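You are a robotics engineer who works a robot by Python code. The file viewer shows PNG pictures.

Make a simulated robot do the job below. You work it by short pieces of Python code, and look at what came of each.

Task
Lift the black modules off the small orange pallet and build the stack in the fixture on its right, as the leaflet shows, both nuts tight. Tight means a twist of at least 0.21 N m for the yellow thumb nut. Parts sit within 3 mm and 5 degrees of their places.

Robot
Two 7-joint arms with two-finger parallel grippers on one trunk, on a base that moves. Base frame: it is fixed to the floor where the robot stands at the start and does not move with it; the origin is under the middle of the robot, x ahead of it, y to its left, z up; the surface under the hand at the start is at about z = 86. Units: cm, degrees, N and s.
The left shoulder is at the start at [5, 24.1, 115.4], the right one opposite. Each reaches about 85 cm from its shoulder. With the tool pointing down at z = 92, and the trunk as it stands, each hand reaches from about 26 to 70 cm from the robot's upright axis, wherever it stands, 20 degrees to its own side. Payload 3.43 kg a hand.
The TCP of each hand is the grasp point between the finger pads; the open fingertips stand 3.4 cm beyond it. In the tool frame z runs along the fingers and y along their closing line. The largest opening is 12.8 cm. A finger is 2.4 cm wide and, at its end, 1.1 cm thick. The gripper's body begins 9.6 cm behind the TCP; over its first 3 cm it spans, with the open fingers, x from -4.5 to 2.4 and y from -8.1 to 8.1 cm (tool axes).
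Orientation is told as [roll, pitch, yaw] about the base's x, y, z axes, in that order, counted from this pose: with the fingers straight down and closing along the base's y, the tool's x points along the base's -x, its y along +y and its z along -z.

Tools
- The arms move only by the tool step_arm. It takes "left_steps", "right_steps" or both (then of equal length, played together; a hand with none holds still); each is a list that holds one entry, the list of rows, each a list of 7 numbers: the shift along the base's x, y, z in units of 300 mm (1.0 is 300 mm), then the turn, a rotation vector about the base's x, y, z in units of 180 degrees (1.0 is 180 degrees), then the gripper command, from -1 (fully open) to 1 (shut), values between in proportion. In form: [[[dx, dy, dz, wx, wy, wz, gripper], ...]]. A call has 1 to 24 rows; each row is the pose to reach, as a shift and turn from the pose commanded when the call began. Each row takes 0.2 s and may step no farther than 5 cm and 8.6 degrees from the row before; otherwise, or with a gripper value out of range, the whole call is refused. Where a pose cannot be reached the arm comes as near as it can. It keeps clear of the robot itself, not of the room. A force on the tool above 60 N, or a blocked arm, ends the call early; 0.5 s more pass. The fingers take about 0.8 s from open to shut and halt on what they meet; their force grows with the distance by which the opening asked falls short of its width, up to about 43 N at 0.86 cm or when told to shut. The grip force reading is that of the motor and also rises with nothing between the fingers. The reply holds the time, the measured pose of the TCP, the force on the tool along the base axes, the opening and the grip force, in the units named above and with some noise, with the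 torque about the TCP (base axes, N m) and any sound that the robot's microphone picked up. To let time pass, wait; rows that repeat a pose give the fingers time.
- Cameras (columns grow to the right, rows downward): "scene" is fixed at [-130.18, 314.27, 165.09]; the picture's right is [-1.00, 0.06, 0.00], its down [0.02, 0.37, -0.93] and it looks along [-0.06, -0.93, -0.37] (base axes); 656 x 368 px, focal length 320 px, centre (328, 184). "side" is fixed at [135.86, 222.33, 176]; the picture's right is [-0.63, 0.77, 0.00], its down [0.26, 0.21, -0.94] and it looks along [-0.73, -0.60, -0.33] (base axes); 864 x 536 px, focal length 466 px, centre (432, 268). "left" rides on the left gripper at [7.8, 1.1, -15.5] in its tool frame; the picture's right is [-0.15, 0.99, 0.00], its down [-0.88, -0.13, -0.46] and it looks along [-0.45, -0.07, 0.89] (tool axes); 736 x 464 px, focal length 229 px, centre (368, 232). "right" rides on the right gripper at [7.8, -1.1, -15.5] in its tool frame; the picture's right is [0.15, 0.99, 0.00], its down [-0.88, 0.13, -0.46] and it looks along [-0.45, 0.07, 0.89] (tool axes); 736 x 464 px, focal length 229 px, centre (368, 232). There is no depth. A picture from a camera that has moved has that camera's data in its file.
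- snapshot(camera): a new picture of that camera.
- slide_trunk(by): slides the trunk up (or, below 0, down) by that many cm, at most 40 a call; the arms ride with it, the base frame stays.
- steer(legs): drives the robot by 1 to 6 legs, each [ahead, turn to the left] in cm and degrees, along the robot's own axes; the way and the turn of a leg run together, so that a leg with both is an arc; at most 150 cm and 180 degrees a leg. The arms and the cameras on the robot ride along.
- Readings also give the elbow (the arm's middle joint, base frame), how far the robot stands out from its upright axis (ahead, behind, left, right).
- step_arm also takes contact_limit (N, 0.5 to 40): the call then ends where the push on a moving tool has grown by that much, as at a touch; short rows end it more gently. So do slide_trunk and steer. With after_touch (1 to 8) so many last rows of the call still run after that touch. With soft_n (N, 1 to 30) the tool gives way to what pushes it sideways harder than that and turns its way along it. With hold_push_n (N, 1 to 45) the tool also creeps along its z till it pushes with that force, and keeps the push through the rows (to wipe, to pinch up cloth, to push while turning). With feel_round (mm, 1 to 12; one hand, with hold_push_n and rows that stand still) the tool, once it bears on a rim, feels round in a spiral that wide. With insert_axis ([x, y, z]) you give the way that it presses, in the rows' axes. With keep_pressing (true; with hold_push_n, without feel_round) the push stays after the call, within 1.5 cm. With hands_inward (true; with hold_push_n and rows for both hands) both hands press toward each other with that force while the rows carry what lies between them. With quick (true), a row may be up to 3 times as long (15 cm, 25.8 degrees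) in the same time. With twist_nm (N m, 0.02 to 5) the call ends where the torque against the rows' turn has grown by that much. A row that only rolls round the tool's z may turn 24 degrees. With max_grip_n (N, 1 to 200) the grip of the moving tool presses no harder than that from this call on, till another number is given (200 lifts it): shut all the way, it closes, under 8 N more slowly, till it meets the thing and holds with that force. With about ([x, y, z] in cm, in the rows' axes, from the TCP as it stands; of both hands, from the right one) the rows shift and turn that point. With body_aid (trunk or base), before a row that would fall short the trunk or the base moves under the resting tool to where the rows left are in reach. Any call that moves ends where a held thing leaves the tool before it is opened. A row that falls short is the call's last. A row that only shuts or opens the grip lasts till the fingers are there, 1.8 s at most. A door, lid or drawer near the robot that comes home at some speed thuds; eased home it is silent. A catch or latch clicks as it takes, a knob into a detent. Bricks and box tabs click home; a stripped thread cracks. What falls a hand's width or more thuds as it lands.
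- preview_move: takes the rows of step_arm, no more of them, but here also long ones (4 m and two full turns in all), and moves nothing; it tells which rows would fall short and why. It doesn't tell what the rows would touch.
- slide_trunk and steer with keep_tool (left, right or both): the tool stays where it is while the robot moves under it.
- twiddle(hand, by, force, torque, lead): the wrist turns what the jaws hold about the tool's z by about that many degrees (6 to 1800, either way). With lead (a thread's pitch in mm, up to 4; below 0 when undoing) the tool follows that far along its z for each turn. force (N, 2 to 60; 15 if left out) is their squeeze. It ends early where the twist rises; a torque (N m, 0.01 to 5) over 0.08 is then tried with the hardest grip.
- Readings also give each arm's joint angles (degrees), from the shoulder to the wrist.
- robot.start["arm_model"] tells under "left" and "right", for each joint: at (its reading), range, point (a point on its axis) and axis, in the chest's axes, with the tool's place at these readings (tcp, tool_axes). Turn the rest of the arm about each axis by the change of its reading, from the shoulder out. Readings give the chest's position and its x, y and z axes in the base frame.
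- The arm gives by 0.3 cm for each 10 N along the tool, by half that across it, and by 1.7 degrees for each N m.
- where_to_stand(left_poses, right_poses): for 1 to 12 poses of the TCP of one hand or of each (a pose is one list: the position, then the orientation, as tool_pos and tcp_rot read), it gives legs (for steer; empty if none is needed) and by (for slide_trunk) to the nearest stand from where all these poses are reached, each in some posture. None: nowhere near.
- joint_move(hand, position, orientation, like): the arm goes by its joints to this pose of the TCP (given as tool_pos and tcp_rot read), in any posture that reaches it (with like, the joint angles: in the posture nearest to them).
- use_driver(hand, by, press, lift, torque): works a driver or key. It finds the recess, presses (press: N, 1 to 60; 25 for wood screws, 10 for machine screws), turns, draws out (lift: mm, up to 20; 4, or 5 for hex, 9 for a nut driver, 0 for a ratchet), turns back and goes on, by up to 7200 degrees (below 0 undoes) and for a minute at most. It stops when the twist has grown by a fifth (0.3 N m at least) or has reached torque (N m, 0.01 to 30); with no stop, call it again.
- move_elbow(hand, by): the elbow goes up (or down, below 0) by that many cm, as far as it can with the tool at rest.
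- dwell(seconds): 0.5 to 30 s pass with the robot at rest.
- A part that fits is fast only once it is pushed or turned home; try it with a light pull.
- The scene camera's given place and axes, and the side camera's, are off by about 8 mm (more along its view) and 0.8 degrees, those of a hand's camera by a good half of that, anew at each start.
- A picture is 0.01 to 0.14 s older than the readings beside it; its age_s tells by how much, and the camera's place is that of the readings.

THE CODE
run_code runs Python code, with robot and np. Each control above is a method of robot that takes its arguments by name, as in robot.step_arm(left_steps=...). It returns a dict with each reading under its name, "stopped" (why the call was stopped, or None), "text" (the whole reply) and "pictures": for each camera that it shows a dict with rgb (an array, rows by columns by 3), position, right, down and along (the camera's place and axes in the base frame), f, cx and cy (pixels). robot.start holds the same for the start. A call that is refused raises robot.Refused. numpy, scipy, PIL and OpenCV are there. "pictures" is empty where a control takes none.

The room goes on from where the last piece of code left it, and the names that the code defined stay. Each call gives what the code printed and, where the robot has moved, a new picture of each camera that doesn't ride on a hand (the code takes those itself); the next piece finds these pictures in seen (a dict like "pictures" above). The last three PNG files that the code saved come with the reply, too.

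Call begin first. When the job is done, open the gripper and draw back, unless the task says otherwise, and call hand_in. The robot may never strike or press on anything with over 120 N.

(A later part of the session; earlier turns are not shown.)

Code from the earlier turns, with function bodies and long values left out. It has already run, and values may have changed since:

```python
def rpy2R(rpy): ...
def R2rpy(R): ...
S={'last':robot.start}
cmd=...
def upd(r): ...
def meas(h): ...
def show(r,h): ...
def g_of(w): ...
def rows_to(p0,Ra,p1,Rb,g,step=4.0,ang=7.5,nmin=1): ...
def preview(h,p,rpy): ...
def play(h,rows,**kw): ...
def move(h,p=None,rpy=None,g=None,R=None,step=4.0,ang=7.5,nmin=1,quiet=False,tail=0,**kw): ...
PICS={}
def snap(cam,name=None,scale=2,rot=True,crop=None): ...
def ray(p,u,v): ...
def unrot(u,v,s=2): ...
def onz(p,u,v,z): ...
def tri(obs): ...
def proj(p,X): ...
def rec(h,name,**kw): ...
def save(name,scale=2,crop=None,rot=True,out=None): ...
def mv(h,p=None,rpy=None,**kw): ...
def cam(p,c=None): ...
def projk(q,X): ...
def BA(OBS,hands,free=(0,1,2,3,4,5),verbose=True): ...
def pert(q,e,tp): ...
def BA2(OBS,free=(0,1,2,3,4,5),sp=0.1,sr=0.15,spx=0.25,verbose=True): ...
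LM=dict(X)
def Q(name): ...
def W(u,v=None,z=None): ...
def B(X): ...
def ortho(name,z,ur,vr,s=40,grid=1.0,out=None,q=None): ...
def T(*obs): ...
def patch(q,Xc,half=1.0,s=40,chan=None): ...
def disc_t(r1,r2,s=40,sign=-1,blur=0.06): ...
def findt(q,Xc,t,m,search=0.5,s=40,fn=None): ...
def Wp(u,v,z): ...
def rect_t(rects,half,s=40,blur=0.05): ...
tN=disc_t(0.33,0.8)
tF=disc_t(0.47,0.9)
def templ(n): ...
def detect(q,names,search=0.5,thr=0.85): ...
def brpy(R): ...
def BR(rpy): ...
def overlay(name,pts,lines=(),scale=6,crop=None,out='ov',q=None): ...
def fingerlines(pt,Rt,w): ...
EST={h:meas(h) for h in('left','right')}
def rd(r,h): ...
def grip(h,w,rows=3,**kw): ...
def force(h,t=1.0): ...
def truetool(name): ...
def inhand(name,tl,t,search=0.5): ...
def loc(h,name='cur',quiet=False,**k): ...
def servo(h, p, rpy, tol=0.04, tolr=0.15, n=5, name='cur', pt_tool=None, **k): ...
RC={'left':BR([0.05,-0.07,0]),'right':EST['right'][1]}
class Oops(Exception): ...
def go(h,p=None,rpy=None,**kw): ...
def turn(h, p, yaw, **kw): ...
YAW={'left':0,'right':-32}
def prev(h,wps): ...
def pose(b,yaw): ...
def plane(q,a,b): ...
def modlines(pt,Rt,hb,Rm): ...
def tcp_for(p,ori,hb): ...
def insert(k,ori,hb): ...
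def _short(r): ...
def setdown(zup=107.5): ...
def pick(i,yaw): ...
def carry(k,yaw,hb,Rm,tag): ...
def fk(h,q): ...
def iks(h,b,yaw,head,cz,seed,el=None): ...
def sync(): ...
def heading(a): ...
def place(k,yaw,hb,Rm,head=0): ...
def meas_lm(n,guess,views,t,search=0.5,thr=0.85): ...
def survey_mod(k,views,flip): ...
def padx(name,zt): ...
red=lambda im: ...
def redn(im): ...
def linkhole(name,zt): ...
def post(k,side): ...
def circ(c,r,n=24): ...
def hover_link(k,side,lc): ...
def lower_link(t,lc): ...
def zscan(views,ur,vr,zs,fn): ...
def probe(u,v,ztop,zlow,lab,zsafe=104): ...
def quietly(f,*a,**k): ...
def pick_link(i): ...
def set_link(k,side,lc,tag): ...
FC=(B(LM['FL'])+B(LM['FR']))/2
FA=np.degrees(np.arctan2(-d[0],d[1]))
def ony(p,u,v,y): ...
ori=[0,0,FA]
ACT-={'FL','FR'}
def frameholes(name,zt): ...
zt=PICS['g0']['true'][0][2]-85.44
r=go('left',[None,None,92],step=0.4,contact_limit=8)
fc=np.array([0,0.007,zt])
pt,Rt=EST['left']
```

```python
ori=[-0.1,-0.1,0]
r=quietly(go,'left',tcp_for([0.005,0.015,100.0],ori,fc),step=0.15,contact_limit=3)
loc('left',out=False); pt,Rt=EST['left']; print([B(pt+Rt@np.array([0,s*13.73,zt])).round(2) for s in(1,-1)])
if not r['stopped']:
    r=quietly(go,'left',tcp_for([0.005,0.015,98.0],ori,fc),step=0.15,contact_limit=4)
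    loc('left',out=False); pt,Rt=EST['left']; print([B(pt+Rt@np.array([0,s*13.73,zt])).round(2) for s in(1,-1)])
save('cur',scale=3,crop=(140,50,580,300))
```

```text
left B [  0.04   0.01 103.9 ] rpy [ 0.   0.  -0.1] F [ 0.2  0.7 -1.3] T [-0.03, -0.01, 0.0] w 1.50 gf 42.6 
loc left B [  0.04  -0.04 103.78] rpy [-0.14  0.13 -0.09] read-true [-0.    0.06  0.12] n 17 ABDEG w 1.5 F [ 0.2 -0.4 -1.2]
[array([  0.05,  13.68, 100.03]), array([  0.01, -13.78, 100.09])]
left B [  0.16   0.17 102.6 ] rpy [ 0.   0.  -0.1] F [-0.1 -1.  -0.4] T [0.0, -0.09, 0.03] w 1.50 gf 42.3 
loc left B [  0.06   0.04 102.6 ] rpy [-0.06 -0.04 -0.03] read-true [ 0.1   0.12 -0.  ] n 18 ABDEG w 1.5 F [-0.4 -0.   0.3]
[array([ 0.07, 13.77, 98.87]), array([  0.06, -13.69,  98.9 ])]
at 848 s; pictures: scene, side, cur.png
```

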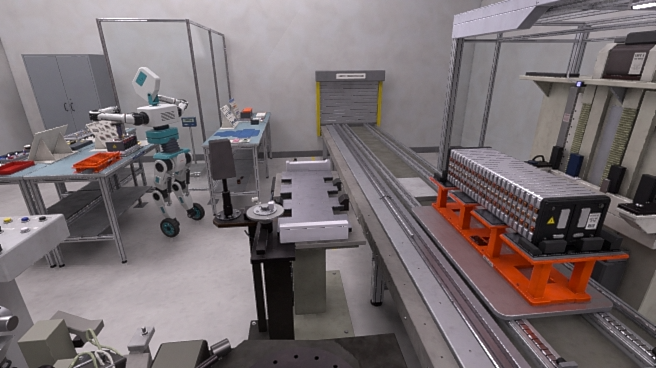

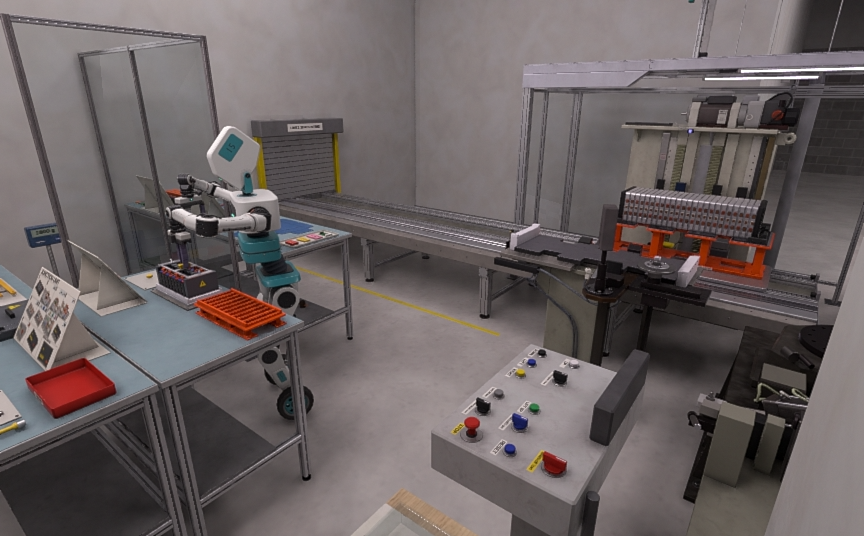

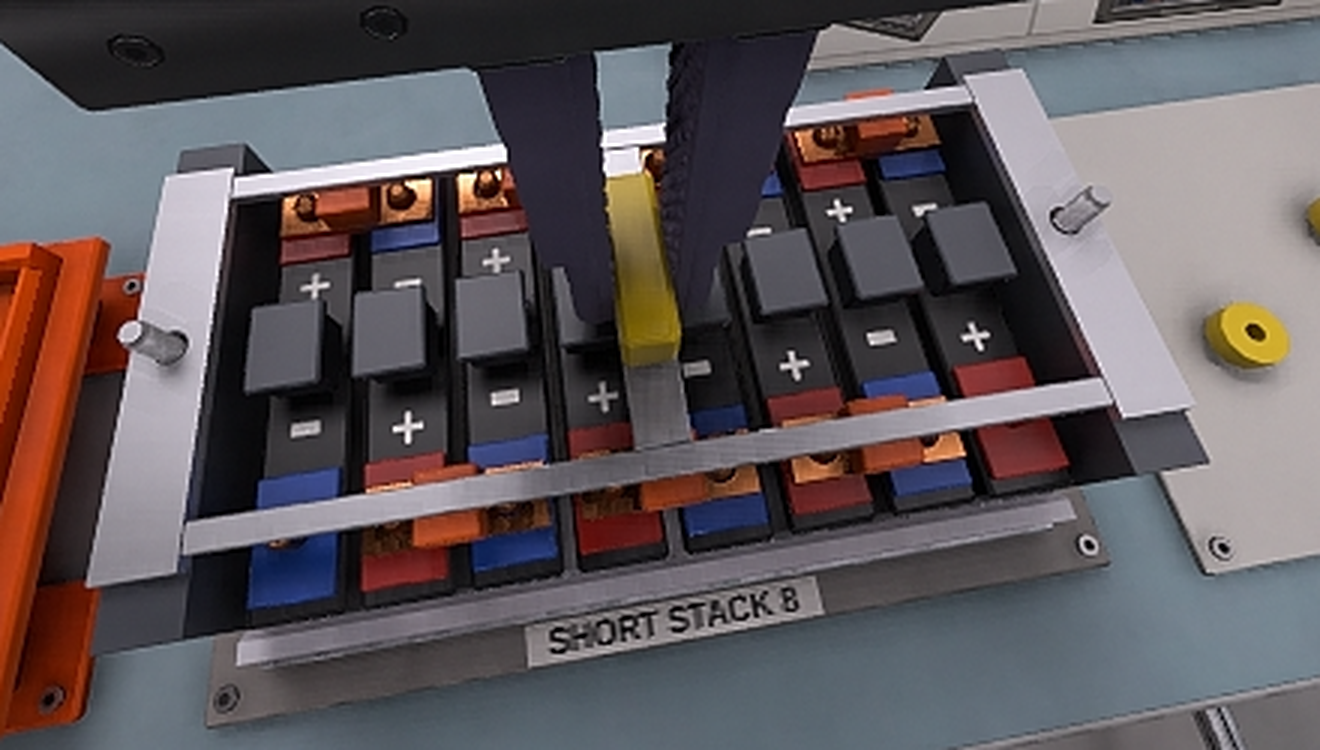

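```python
z0=B(EST['left'][0])[2]
go('left',[None,None,z0-0.35],quiet=True,nmin=2); force('left',0.5); loc('left',out=False)
go('left',[None,None,B(EST['left'][0])[2]+0.3],quiet=True,nmin=2)
grip('left',2.6,quiet=True)
go('left',[None,None,111],step=1.0,quiet=True)
loc('left','fr',scale=2)
turn('left',[3,14,113],80,quiet=True)
r=upd(robot.steer(legs=[[-5,0]])); sync()
heading(13)
print(rd(S['last'],'left'),rd(S['last'],'right'),YAW,S['last']['left_joint angles'])
```

```text
left dwell B [  0.11   0.18 102.59] rpy [ 0.   0.  -0.1] F [1.5 0.1 6.7] T [0.11, -0.03, -0.01] w 1.50 gf 42.6
loc left B [  0.01   0.06 102.59] rpy [-0.08 -0.11 -0.08] read-true [ 0.09  0.12 -0.  ] n 18 ABDEG w 1.5 F [1.6 0.2 6.7]
loc left B [ -0.08   0.06 110.55] rpy [-0.11 -0.12 -0.09] read-true [ 0.02 -0.    0.19] n 22 ABCEG w 2.62 F [-0.1 -0.2 -0.1]
base [0.14, 0.03, 12.6]
B [-16.01  40.63 113.12] rpy [ -0.1   0.1 114.7] F [ 0.3 -0.   0.1] T [-0.03, -0.02, -0.02] w 2.62 gf 0.0 B [ -9.33 -15.07 111.22] rpy [  0.    0.1 -47.3] F [-0.2 -0.1 -0.3] T [0.03, -0.02, 0.01] w 12.82 gf 0.0 {'left': 114.8, 'right': np.float64(-47.3)} [116.3, 62.0, -89.3, 112.9, -68.8, 106.8, -22.0]
at 861 s; pictures: scene, side, fr.png
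```

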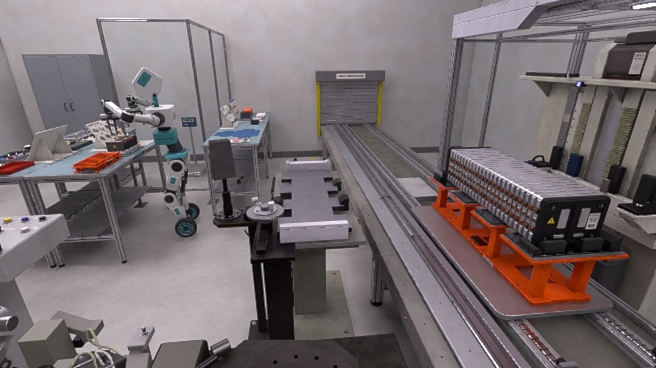

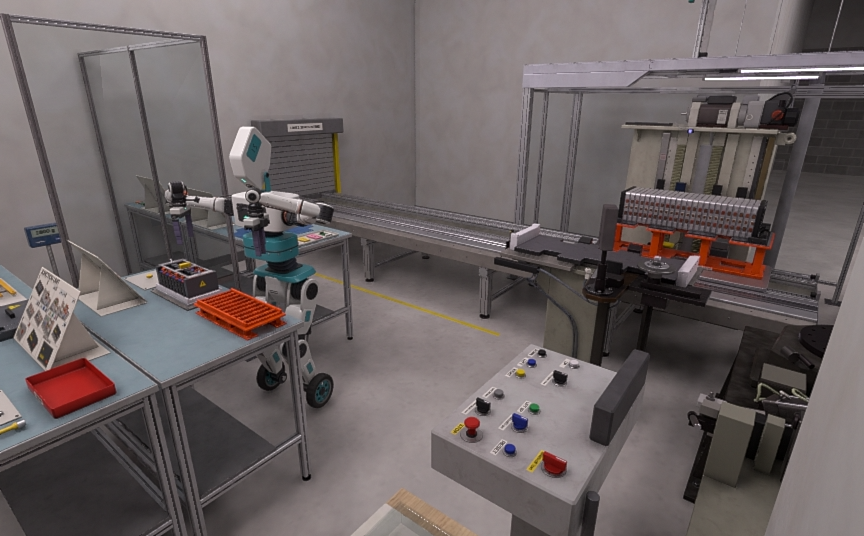

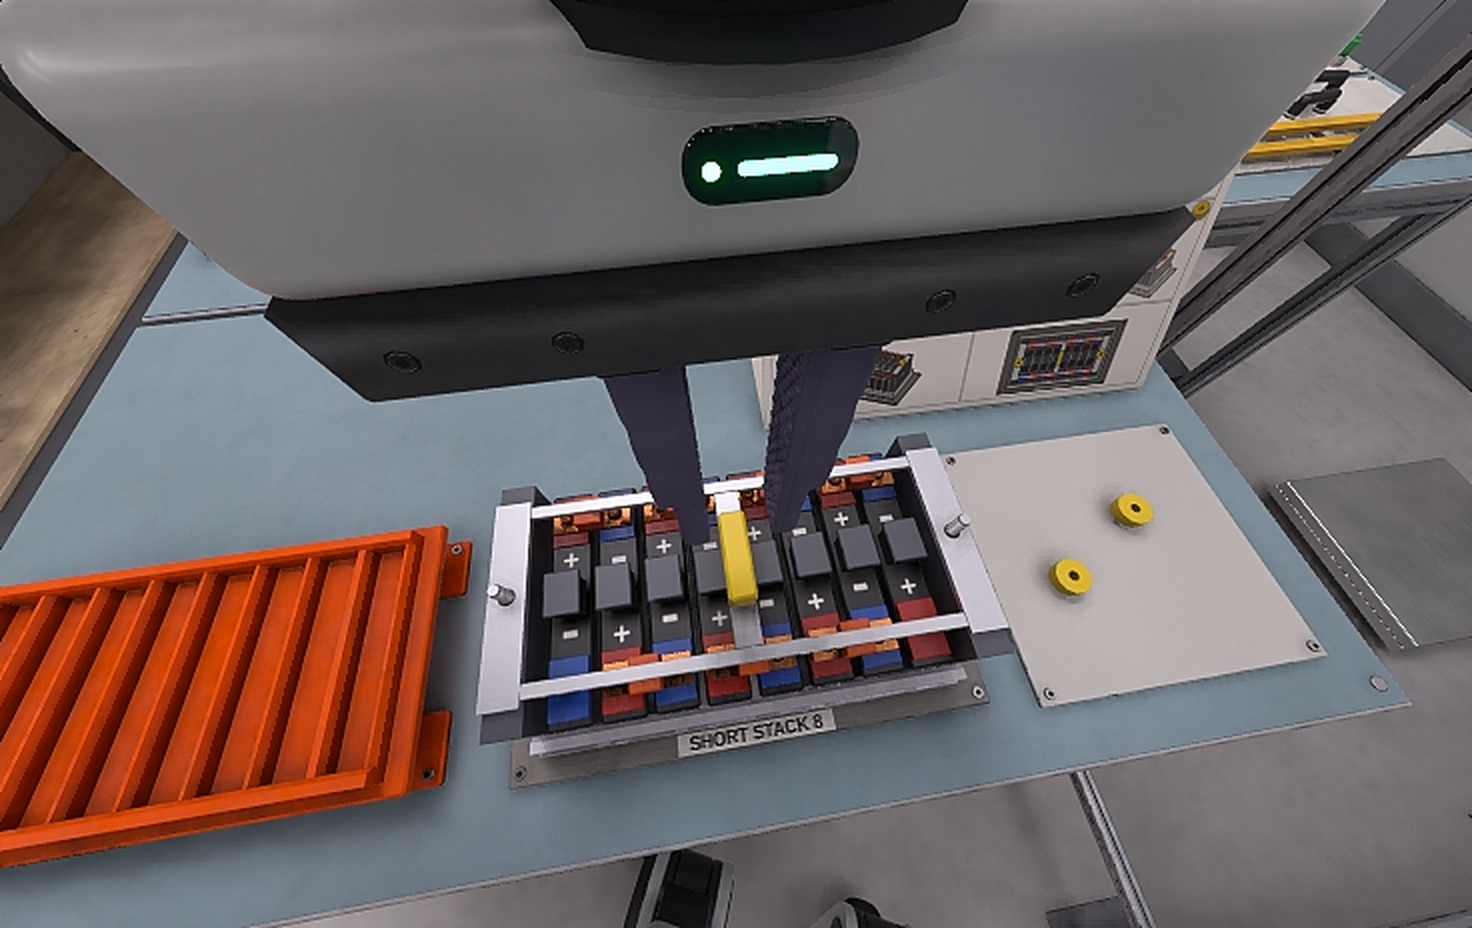

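```python
def pick_nut(n,yaw):
    c=B(LM[n])
    go('right',[None,None,110],quiet=True)
    turn('right',[c[0],c[1],108],yaw,w=4.0,quiet=True)
    go('right',[c[0],c[1],95],quiet=True)
    ori=[0,0,yaw]
    servo('right',[c[0],c[1],92.0],ori,tolr=0.6,tol=0.08,n=3)
    r=go('right',[c[0],c[1],89.35],step=0.4,contact_limit=3,quiet=True)
    if r['stopped']: raise Oops('touch at nut')
    for i in range(4):
        loc('right','pre',out=False,quiet=True); zt=EST['right'][0][2]-87.16
        h=inhand('pre',[0,0,zt],tN); print('nut in tool',h,'z',round(zt,2))
        if abs(h[0][0])<0.05 and abs(h[0][1])<0.15: break
        pt,Rt=EST['right']; go('right',B(pt+Rt@np.array([h[0][0],h[0][1],0])),quiet=True,nmin=2)
    grip('right',0,max_grip_n=25,rows=4); 
    loc('right','g0',out=False); ACT.discard(n)
    zt=EST['right'][0][2]-87.16; print(inhand('g0',[0,0,zt],tN))
    go('right',[None,None,94],step=0.8,quiet=True)
    loc('right','g1',scale=8,crop=(310,150,430,250)); h=inhand('g1',[0,0,zt],tN); print(h)
    return h[0]
nh=quietly(pick_nut,'N1',0)
print(S['last']['right_joint angles'])
```

```text
servo 0 err [-0.24 -0.09  3.02] ang [-0.16 -0.29  0.  ]
  servo 1 err [0.08 0.03 0.1 ] ang [-0.12 -0.26 -0.01]
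  servo 2 err [ 0.07 -0.08  0.  ] ang [-0.13 -0.24 -0.04]
  servo 3 err [-0.02  0.03  0.  ] ang [-0.12 -0.26 -0.02]
nut in tool (array([0.017, 0.011, 2.206]), 0.83) z 2.21
right B [ -2.21 -28.7   89.43] rpy [-0.1 -0.4 -0.1] F [-0. -0.  0.] T [0.0, -0.01, 0.03] w 2.82 gf 25.2 
loc right B [ -2.34 -28.85  89.35] rpy [-0.1  -0.22 -0.  ] read-true [0.13 0.15 0.08] n 4 ABE w 2.82 F [ 0.1 -0.5 -0.1]
(array([-0.002, -0.034,  2.193]), 0.81)
loc right B [ -2.29 -28.78  94.02] rpy [-0.18 -0.29  0.02] read-true [ 0.27 -0.01  0.11] n 6 ABDE w 2.82 F [-0.1  0.1 -0.3]
(array([-0.078, -0.01 ,  2.194]), 0.84)
[73.3, 82.2, -77.4, 110.7, -93.8, 86.9, -140.7]
at 876 s; pictures: scene, side, g1.png
```

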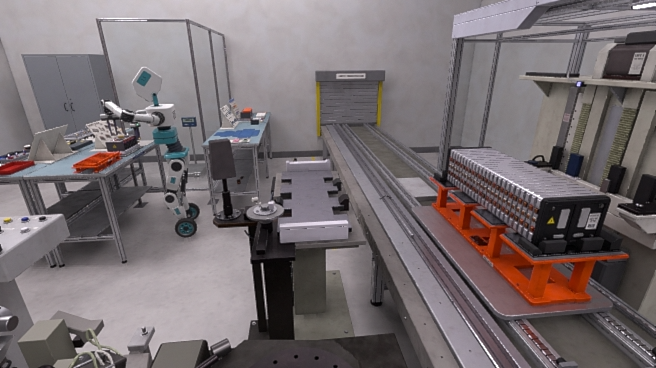

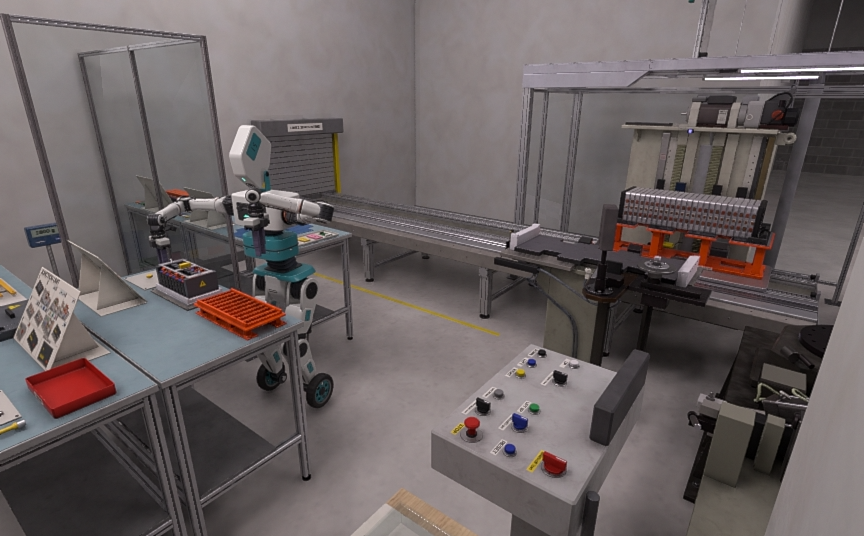

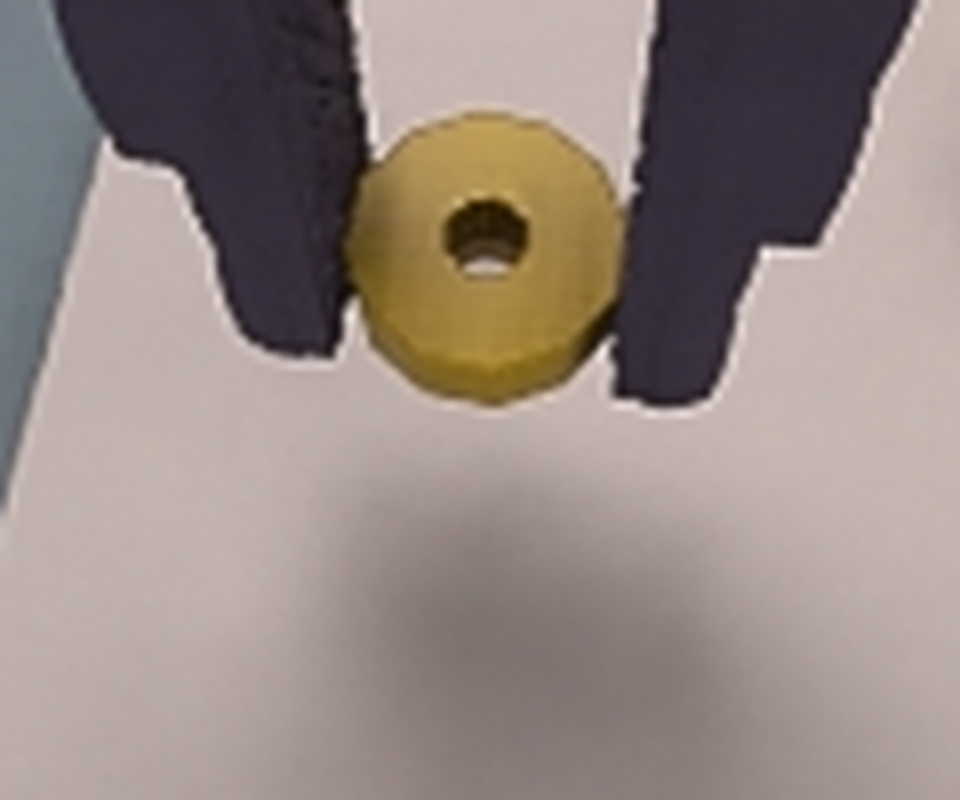

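```python
def tcirc(name,c,r):
    pt,Rt=PICS[name]['true']; return [pt+Rt@np.array([c[0]+r*np.cos(t),c[1]+r*np.sin(t),c[2]]) for t in np.linspace(0,2*np.pi,37)]
overlay('g1',[],[tcirc('g1',[0,0,2.19],1.43),tcirc('g1',[0,0,2.19],0.42),tcirc('g1',[0,0,3.79],1.43)],scale=12,crop=(340,175,400,230),out='a')
nb=np.array([0,0,3.79])
rod=B(LM['RR'])
go('right',[None,None,108],quiet=True)
turn('right',[rod[0],rod[1],108],25,quiet=True)
servo('right',[rod[0],rod[1],101.5],[0,0,25],pt_tool=nb,tolr=0.5,tol=0.04,n=6)
print(S['last']['right_joint angles'])
overlay('cur',[],[circ([rod[0],rod[1],98.88],0.52),circ([rod[0],rod[1],100.68],0.38),circ([rod[0],rod[1],98.88],0.4)],scale=10,out='b')
```

```text
servo 0 err [-0.02 -0.14  2.68] ang [ 0.16 -0.12  0.  ]
  servo 1 err [-0.02  0.19  0.  ] ang [ 0.15 -0.08  0.02]
  servo 2 err [-0.03 -0.03 -0.01] ang [ 0.14 -0.1   0.  ]
[90.8, 57.3, -76.5, 107.4, -85.3, 103.2, -143.4]
at 883 s; pictures: scene, side, a.png, b.png
```

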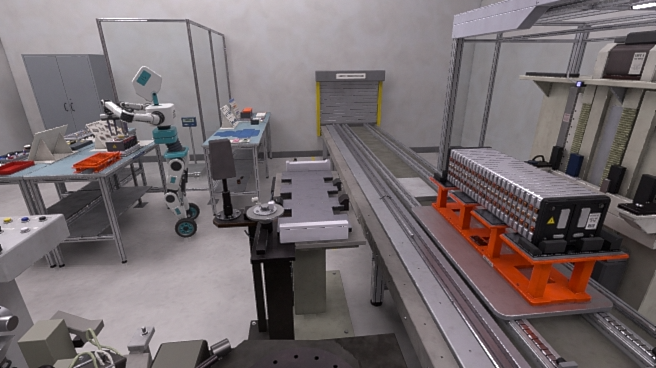

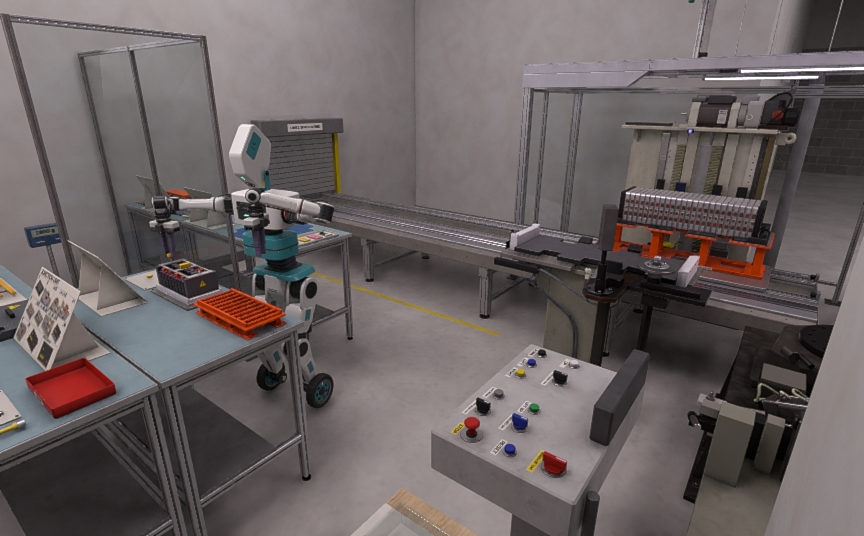

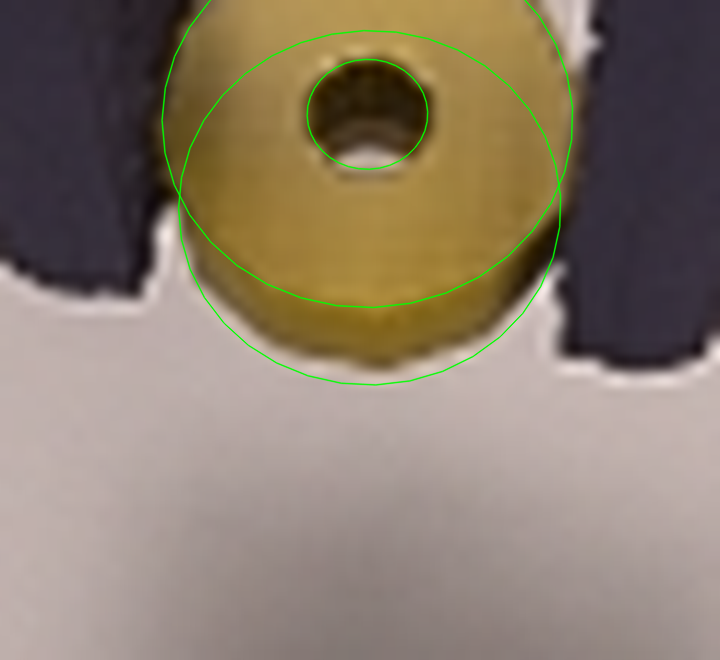

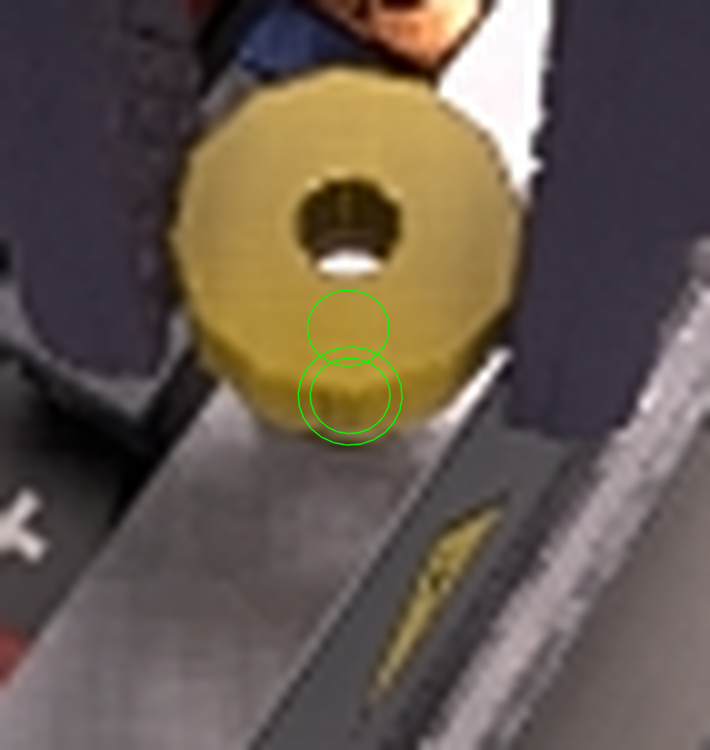

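```python
r=quietly(go,'right',tcp_for([rod[0],rod[1],99.3],[0,0,25],nb),step=0.12,contact_limit=3)
loc('right',out=False); pt,Rt=EST['right']; print('nut bottom',B(pt+Rt@nb).round(2),r['stopped'])
go('right',[None,None,B(pt)[2]-0.2],quiet=True,nmin=2); force('right')
loc('right',scale=8,crop=(310,150,430,250)); pt,Rt=EST['right']; print('nut bottom',B(pt+Rt@nb).round(2))
```

```text
right B [  0.21 -13.52 103.28] rpy [ 0.1 -0.1 25. ] F [-1.1 -0.9  2.7] T [0.04, 0.0, 0.01] w 2.84 gf 24.3 
loc right B [ -0.01 -13.7  103.19] rpy [ 0.1  -0.17 25.03] read-true [0.23 0.18 0.09] n 17 ACDEFG w 2.84 F [-0.9  0.3  2.1]
nut bottom [ -0.   -13.69  99.4 ] None
right dwell B [  0.21 -13.52 103.28] rpy [ 0.  -0.1 25. ] F [-0.7 -0.9  6.6] T [0.05, 0.06, 0.0] w 2.84 gf 24.2
loc right B [ -0.01 -13.7  103.19] rpy [ 0.13 -0.23 24.94] read-true [0.22 0.17 0.09] n 17 ACDEFG w 2.84 F [-0.4 -1.3  6.1]
nut bottom [ -0.   -13.68  99.4 ]
at 889 s; pictures: scene, side, cur.png
```

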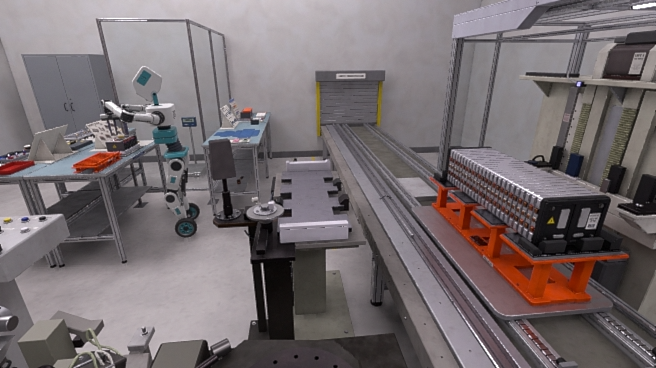

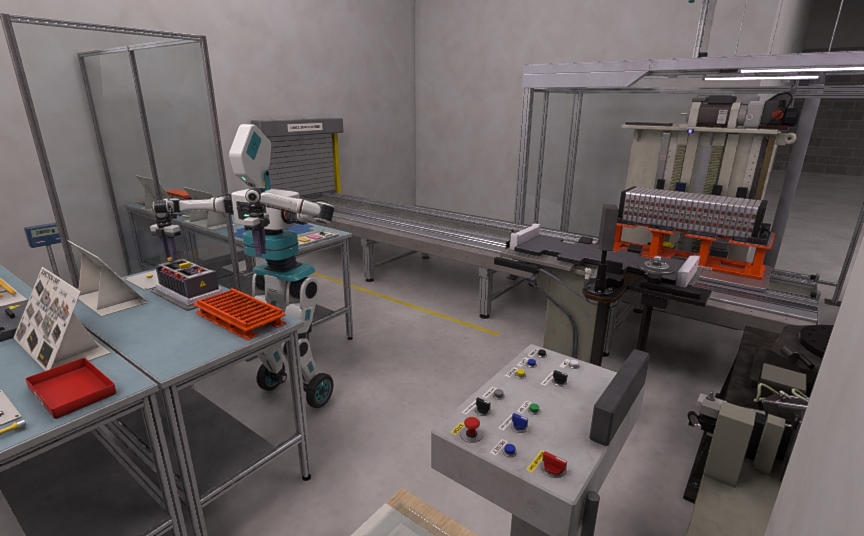

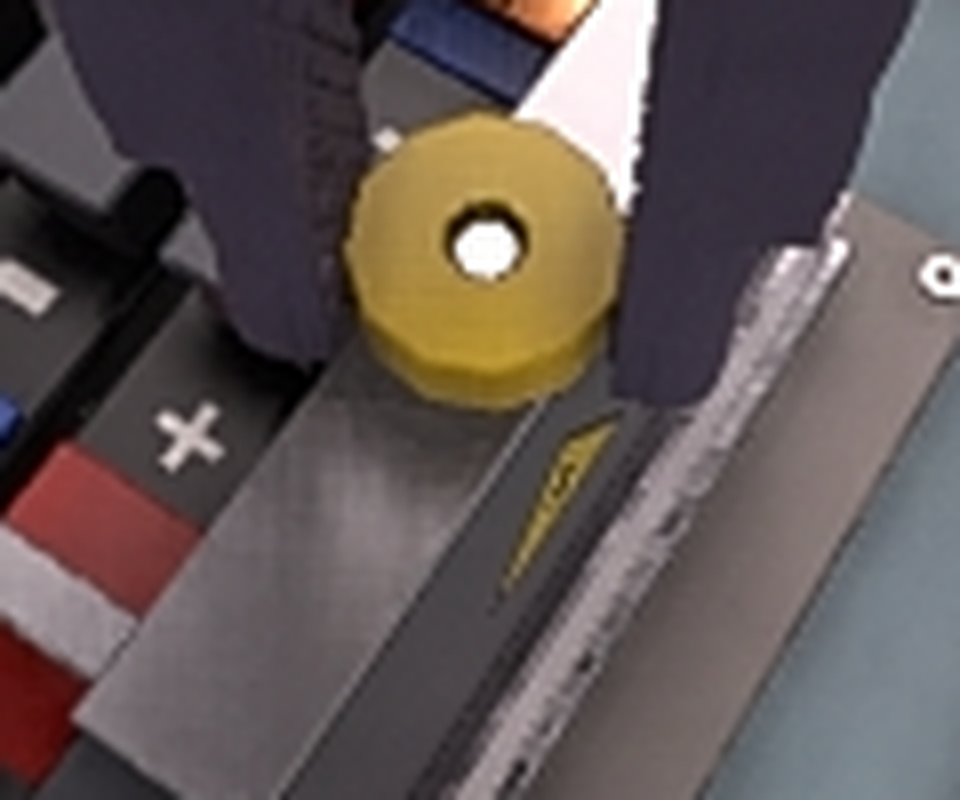

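```python
def spin(h,deg,per=12,**kw):
    # clockwise from above for deg>0, about the tool's own z
    ax=meas(h)[1][:,2]; ax=np.array([0,0,-1.0]); n=int(np.ceil(abs(deg)/per)); g=cmd[h]['g']
    rows=[[0,0,0]+list(ax*deg*i/n/180)+[g] for i in range(1,n+1)]
    r=play(h,rows,**kw); EST[h]=meas(h); RC[h]=meas(h)[1]
    y=brpy(meas(h)[1])[2]; YAW[h]=y+360*np.round((YAW[h]-deg-y)/360) if not r['stopped'] else y+360*np.round((YAW[h]-deg/2-y)/360)
    print(rd(r,h),r['stopped'],[l for l in r['text'].split('\n') if not any(l.startswith(s) for s in('time_s','left_','right_','trunk','robot x','stands','chest'))])
    return r
for i in range(3):
    r=spin('right',90,per=10,hold_push_n=5,twist_nm=0.15)
    loc('right',out=False); pt,Rt=EST['right']; print('  nut bottom',B(pt+Rt@nb).round(3),S['last']['right_ft_torque'])
    if r['stopped']: break
save('cur',scale=8,crop=(310,150,430,250))
```

```text
B [  0.19 -13.57 103.25] rpy [  0.2  -0.1 -64.9] F [-1.9  0.4  4.5] T [0.04, 0.03, -0.03] w 2.83 gf 24.4 None ["right joints allow a turn about the tool's z of: [220.0, -110.0]"]
loc right B [ -0.   -13.75 103.16] rpy [  0.16  -0.11 -64.89] read-true [0.19 0.18 0.09] n 10 AE w 2.83 F [-0.6  0.1  4.1]
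  nut bottom [  0.01  -13.749  99.373] [0.03, 0.05, 0.04]
B [  0.09 -13.6  103.1 ] rpy [  -0.1   -0.2 -154.8] F [-2.5  0.1  5. ] T [-0.04, 0.01, 0.05] w 2.70 gf 24.4 None ["right joints allow a turn about the tool's z of: [130.0, -200.0]"]
loc right B [ -0.01 -13.74 103.09] rpy [  -0.12   -0.12 -154.91] read-true [0.1  0.14 0.01] n 17 ABCDF w 2.7 F [-3.   0.2  4.9]
  nut bottom [ -0.022 -13.732  99.298] [-0.05, -0.01, 0.0]
B [  0.1  -13.59 103.07] rpy [  0.1  -0.2 115.2] F [-3.  -0.9  4.4] T [0.04, 0.03, 0.01] w 2.70 gf 24.2 None ["right joints allow a turn about the tool's z of: [40.0, -290.0]"]
loc right B [ -0.02 -13.74 103.05] rpy [  0.12  -0.27 115.08] read-true [0.12 0.16 0.02] n 9 ACEF w 2.7 F [-2.6 -0.   4.6]
  nut bottom [ -0.035 -13.73   99.259] [0.02, 0.03, 0.03]
at 898 s; pictures: scene, side, cur.png
```

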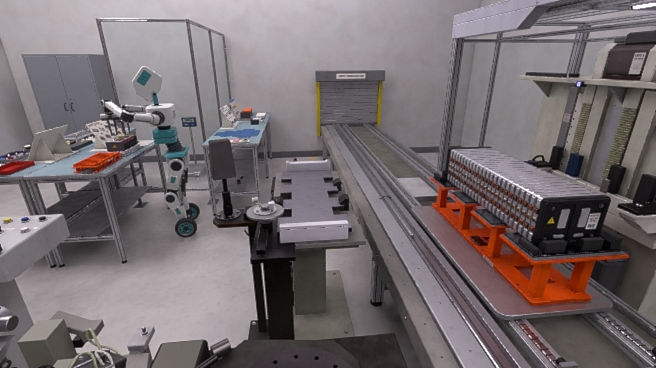

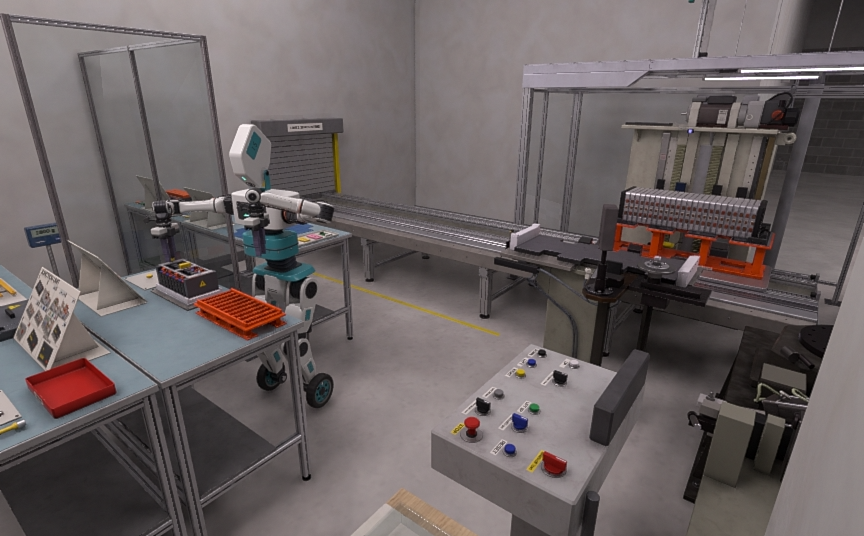

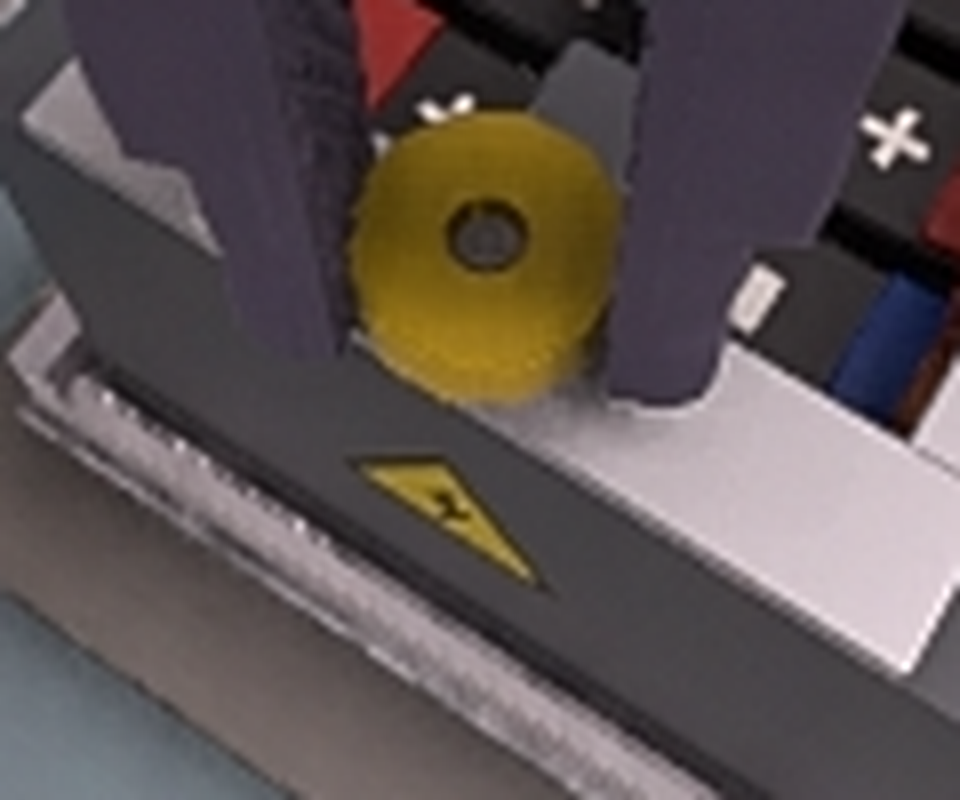

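```python
go('right',[None,None,B(EST['right'][0])[2]+0.15],quiet=True,nmin=2)
grip('right',3.7,quiet=True)
print(YAW)
turn('right',[rod[0],rod[1],103.1],-5,quiet=True)
servo('right',[rod[0],rod[1],103.08],[0,0,-5],tolr=0.5,tol=0.06,n=3)
r=upd(robot.twiddle(hand='right',by=720,force=15,torque=0.08,lead=1.25))
print(r['text'])
sync(); loc('right',scale=8,crop=(310,150,430,250))
```

```text
{'left': 114.8, 'right': np.float64(-244.75)}
  servo 0 err [ 0.08  0.08 -0.15] ang [-0.1   0.29 -0.26]
  servo 1 err [-0.01  0.03 -0.  ] ang [-0.1   0.25 -0.3 ]
time_s: 949.8
left_tool_pos: [30.37, 36.34, 113.1]
left_tcp_rot: [-0.1, 0.1, 116.7]
left_wrist_force: [-0.8, 0.3, 0.1]
left_mean force: [0.19, 0.05, -0.04]
left_ft_torque: [0.0, 0.0, 0.0]
left_grip_width: 2.62
left_grip_force: 0.0
left_joint angles: [114.2, 62.6, -88.6, 114.0, -70.1, 106.0, -21.7]
left_elbow: [7.71, 53.71, 127.84]
right_tool_pos: [48.39, -17.21, 102.87]
right_tcp_rot: [-0.2, -0.3, 176.0]
right_wrist_force: [0.0, -0.3, 0.2]
right_mean force: [0.17, -0.06, -0.07]
right_ft_torque: [-0.03, 0.01, 0.02]
right_grip_width: 4.52
right_grip_force: 0.0
right_joint angles: [71.8, 53.9, -56.7, 108.0, -94.5, 110.7, 67.2]
right_elbow: [33.68, -41.57, 116.03]
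trunk travel left (down, up): [-38.3, 1.8]
robot x, y, heading: [0.14, 0.03, 12.6]
stands out: [53.3, 28.0, 57.0, 55.4]
chest position: [-0.1, -0.0, 121.2]
chest axes: [[0.9748, 0.2229, 0.0], [-0.2229, 0.9748, 0.0], [0.0, 0.0, 1.0]]
fingers rolled: 720.0
strokes: 5
loc right B [  0.   -13.75 102.87] rpy [ -0.05  -0.22 174.03] read-true [0.1  0.26 0.  ] n 16 BCDEFH w 4.52 F [-0.   0.4  0.1]
at 951 s; pictures: scene, side, cur.png
```

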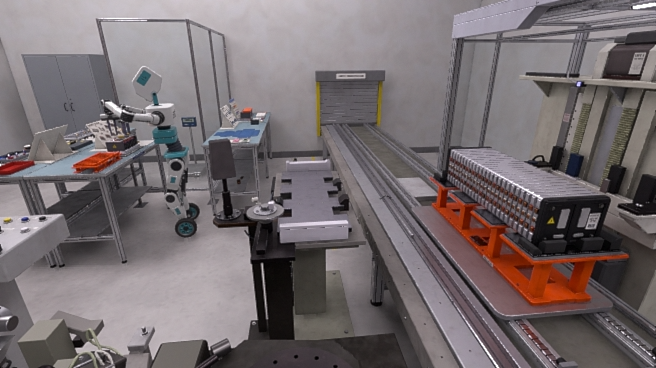

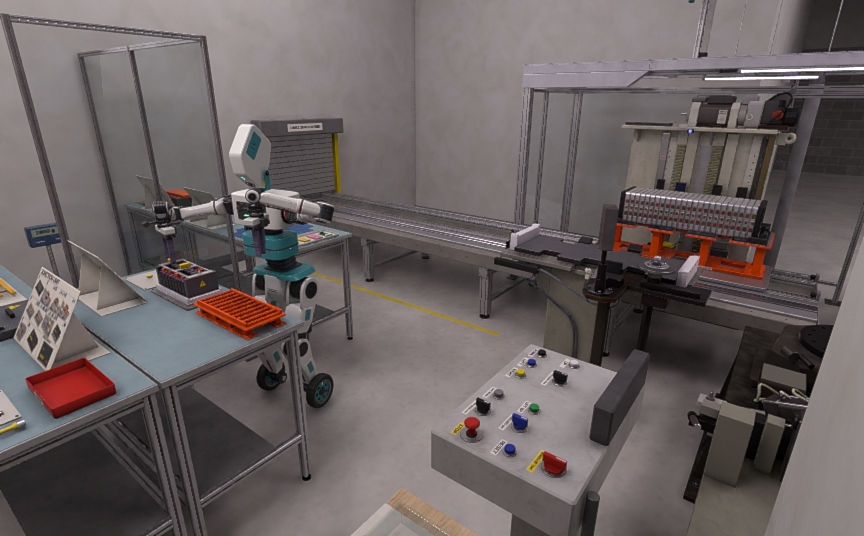

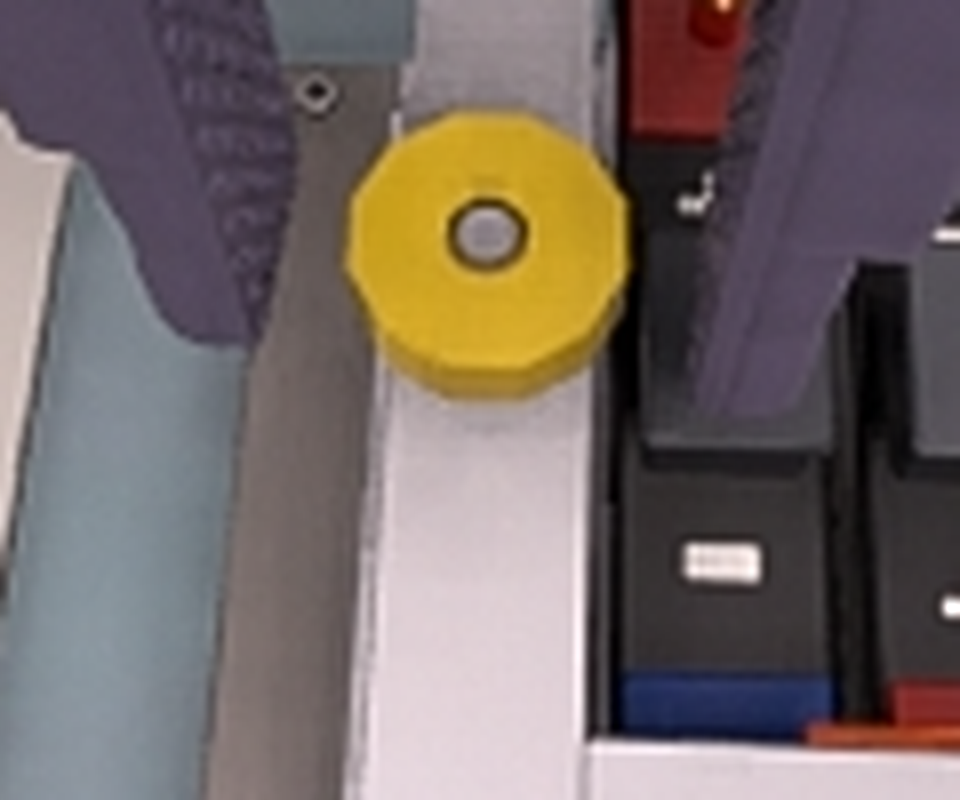

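```python
def tw(by,**k):
    r=upd(robot.twiddle(hand='right',by=by,lead=1.25,**k))
    print(rd(r,'right'),r['stopped'],[l for l in r['text'].split('\n') if not any(l.startswith(s) for s in('time_s','left_','right_','trunk','robot x','stands','chest'))])
    sync(); cmd['right']['g']=g_of(S['last']['right_grip_width'])
    y=brpy(meas('right')[1])[2]; j7=S['last']['right_joint angles'][6]; YAW['right']=y+360*np.round((-(j7+120)-y)/360); print(YAW,S['last']['right_joint angles'])
    return r
r=tw(720,force=15,torque=0.08)
loc('right',scale=8,crop=(310,150,430,250))
```

```text
B [  0.08 -13.67 102.73] rpy [ -0.6  -0.4 150.4] F [ 0.1 -0.   0. ] T [-0.01, 0.01, 0.01] w 4.54 gf 0.0 the twist at the wrist rose to the torque asked for ['fingers rolled: 392.0', 'strokes: 4', 'stopped: the twist at the wrist rose to the torque asked for']
{'left': 114.8, 'right': np.float64(-209.64999999999998)} [68.4, 53.2, -52.5, 108.4, -96.0, 112.1, 90.5]
loc right B [ -0.04 -13.75 102.71] rpy [ -0.56  -0.46 150.33] read-true [0.12 0.08 0.02] n 16 ABCFH w 4.54 F [ 0.2 -0.3 -0.3]
at 989 s; pictures: scene, side, cur.png
```

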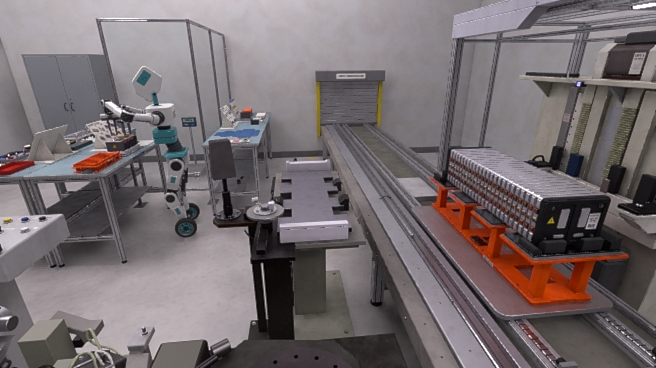

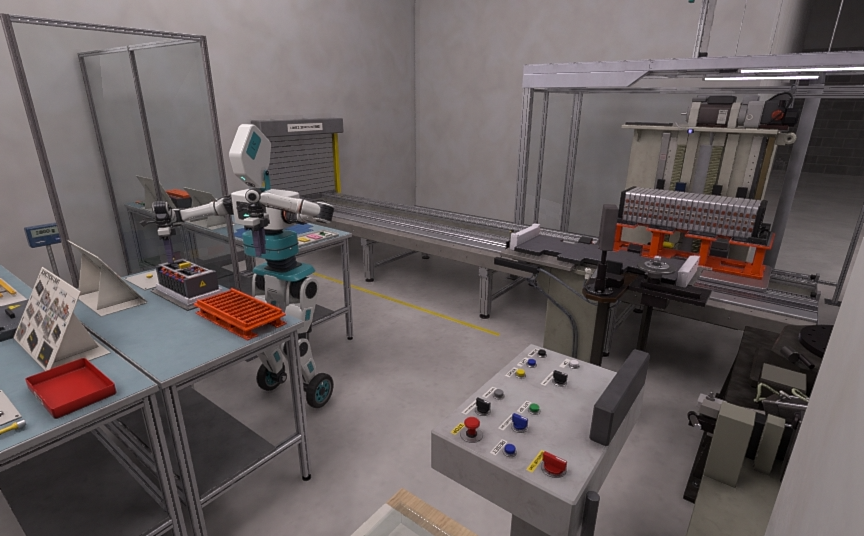

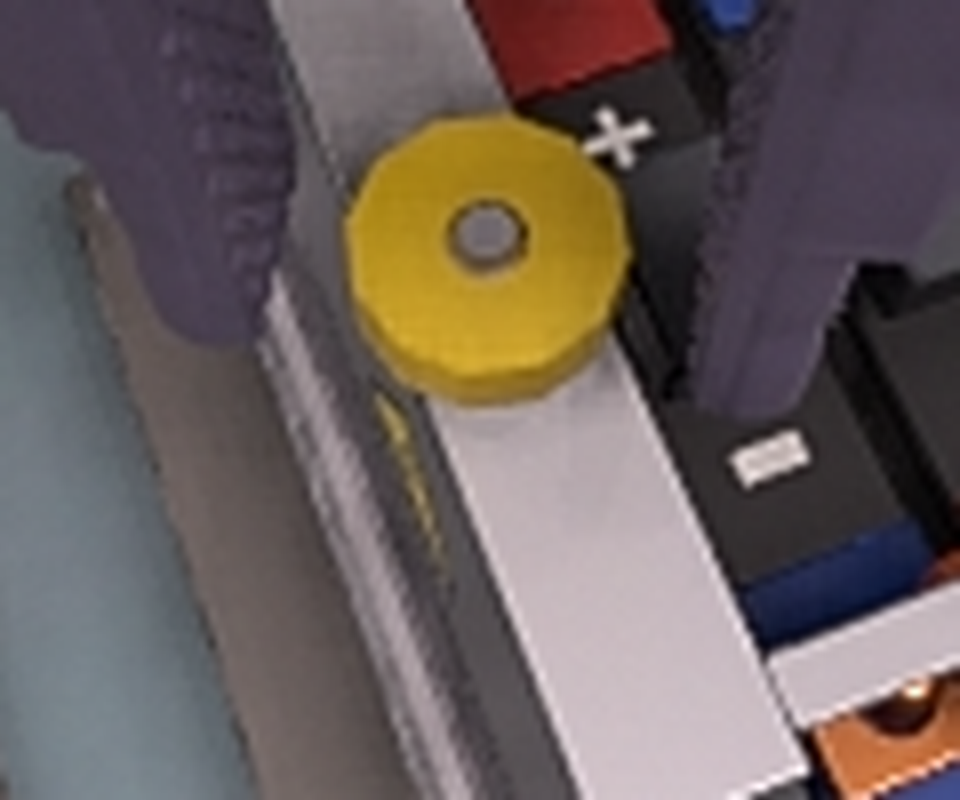

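```python
r=upd(robot.move_elbow(hand='right',by=8)); sync(); print(r['stopped'],r['right_elbow'],r['right_joint angles'],rd(r,'right'))
go('right',[None,None,109],quiet=True,step=1.5)
nh=quietly(pick_nut,'N2',0)
overlay('g1',[],[tcirc('g1',[0,0,nh[2]],1.43),tcirc('g1',[0,0,nh[2]],0.45)],scale=12,crop=(340,185,400,240),out='a')
rodL=B(LM['RL'])
prev('right',[([2.6,-37,109],[0,0,0]),([0,13.7,109],[0,0,25]),([0,13.7,102.6],[0,0,25])])
```

```text
None [33.17, -42.96, 122.43] [93.6, 58.8, -84.9, 108.3, -85.1, 96.6, 90.6] B [  0.09 -13.68 102.76] rpy [ -0.6  -0.4 150.4] F [-0.8 -0.2  0.1] T [0.03, 0.03, 0.01] w 4.54 gf 0.1
servo 0 err [-0.27 -0.06  3.09] ang [-0.13 -0.12  0.2 ]
  servo 1 err [ 0.17 -0.02 -0.04] ang [-0.07 -0.1   0.2 ]
  servo 2 err [-0.03 -0.02 -0.01] ang [-0.13 -0.08  0.18]
nut in tool (array([-0.076, -0.031,  2.159]), 0.83) z 2.16
nut in tool (array([ 0.039, -0.009,  2.055]), 0.83) z 2.06
right B [  2.88 -37.31  89.2 ] rpy [-0.1 -0.1  0.2] F [-0.1 -0.   0.1] T [0.05, 0.0, 0.01] w 2.91 gf 23.5 
loc right B [  2.62 -37.46  89.21] rpy [-0.13 -0.11  0.18] read-true [ 0.25  0.15 -0.01] n 5 ACDEF w 2.91 F [-0.2 -0.2 -0.2]
(array([ 0.044, -0.029,  2.049]), 0.8)
loc right B [  2.7  -37.47  94.05] rpy [-0.08 -0.09  0.18] read-true [0.15 0.19 0.13] n 6 ABCDEF w 2.91 F [ 0.2 -0.2  0.3]
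(array([-0.063,  0.003,  2.049]), 0.82)
8 every row is in reach
at 1013 s; pictures: scene, side, g1.png, a.png
```

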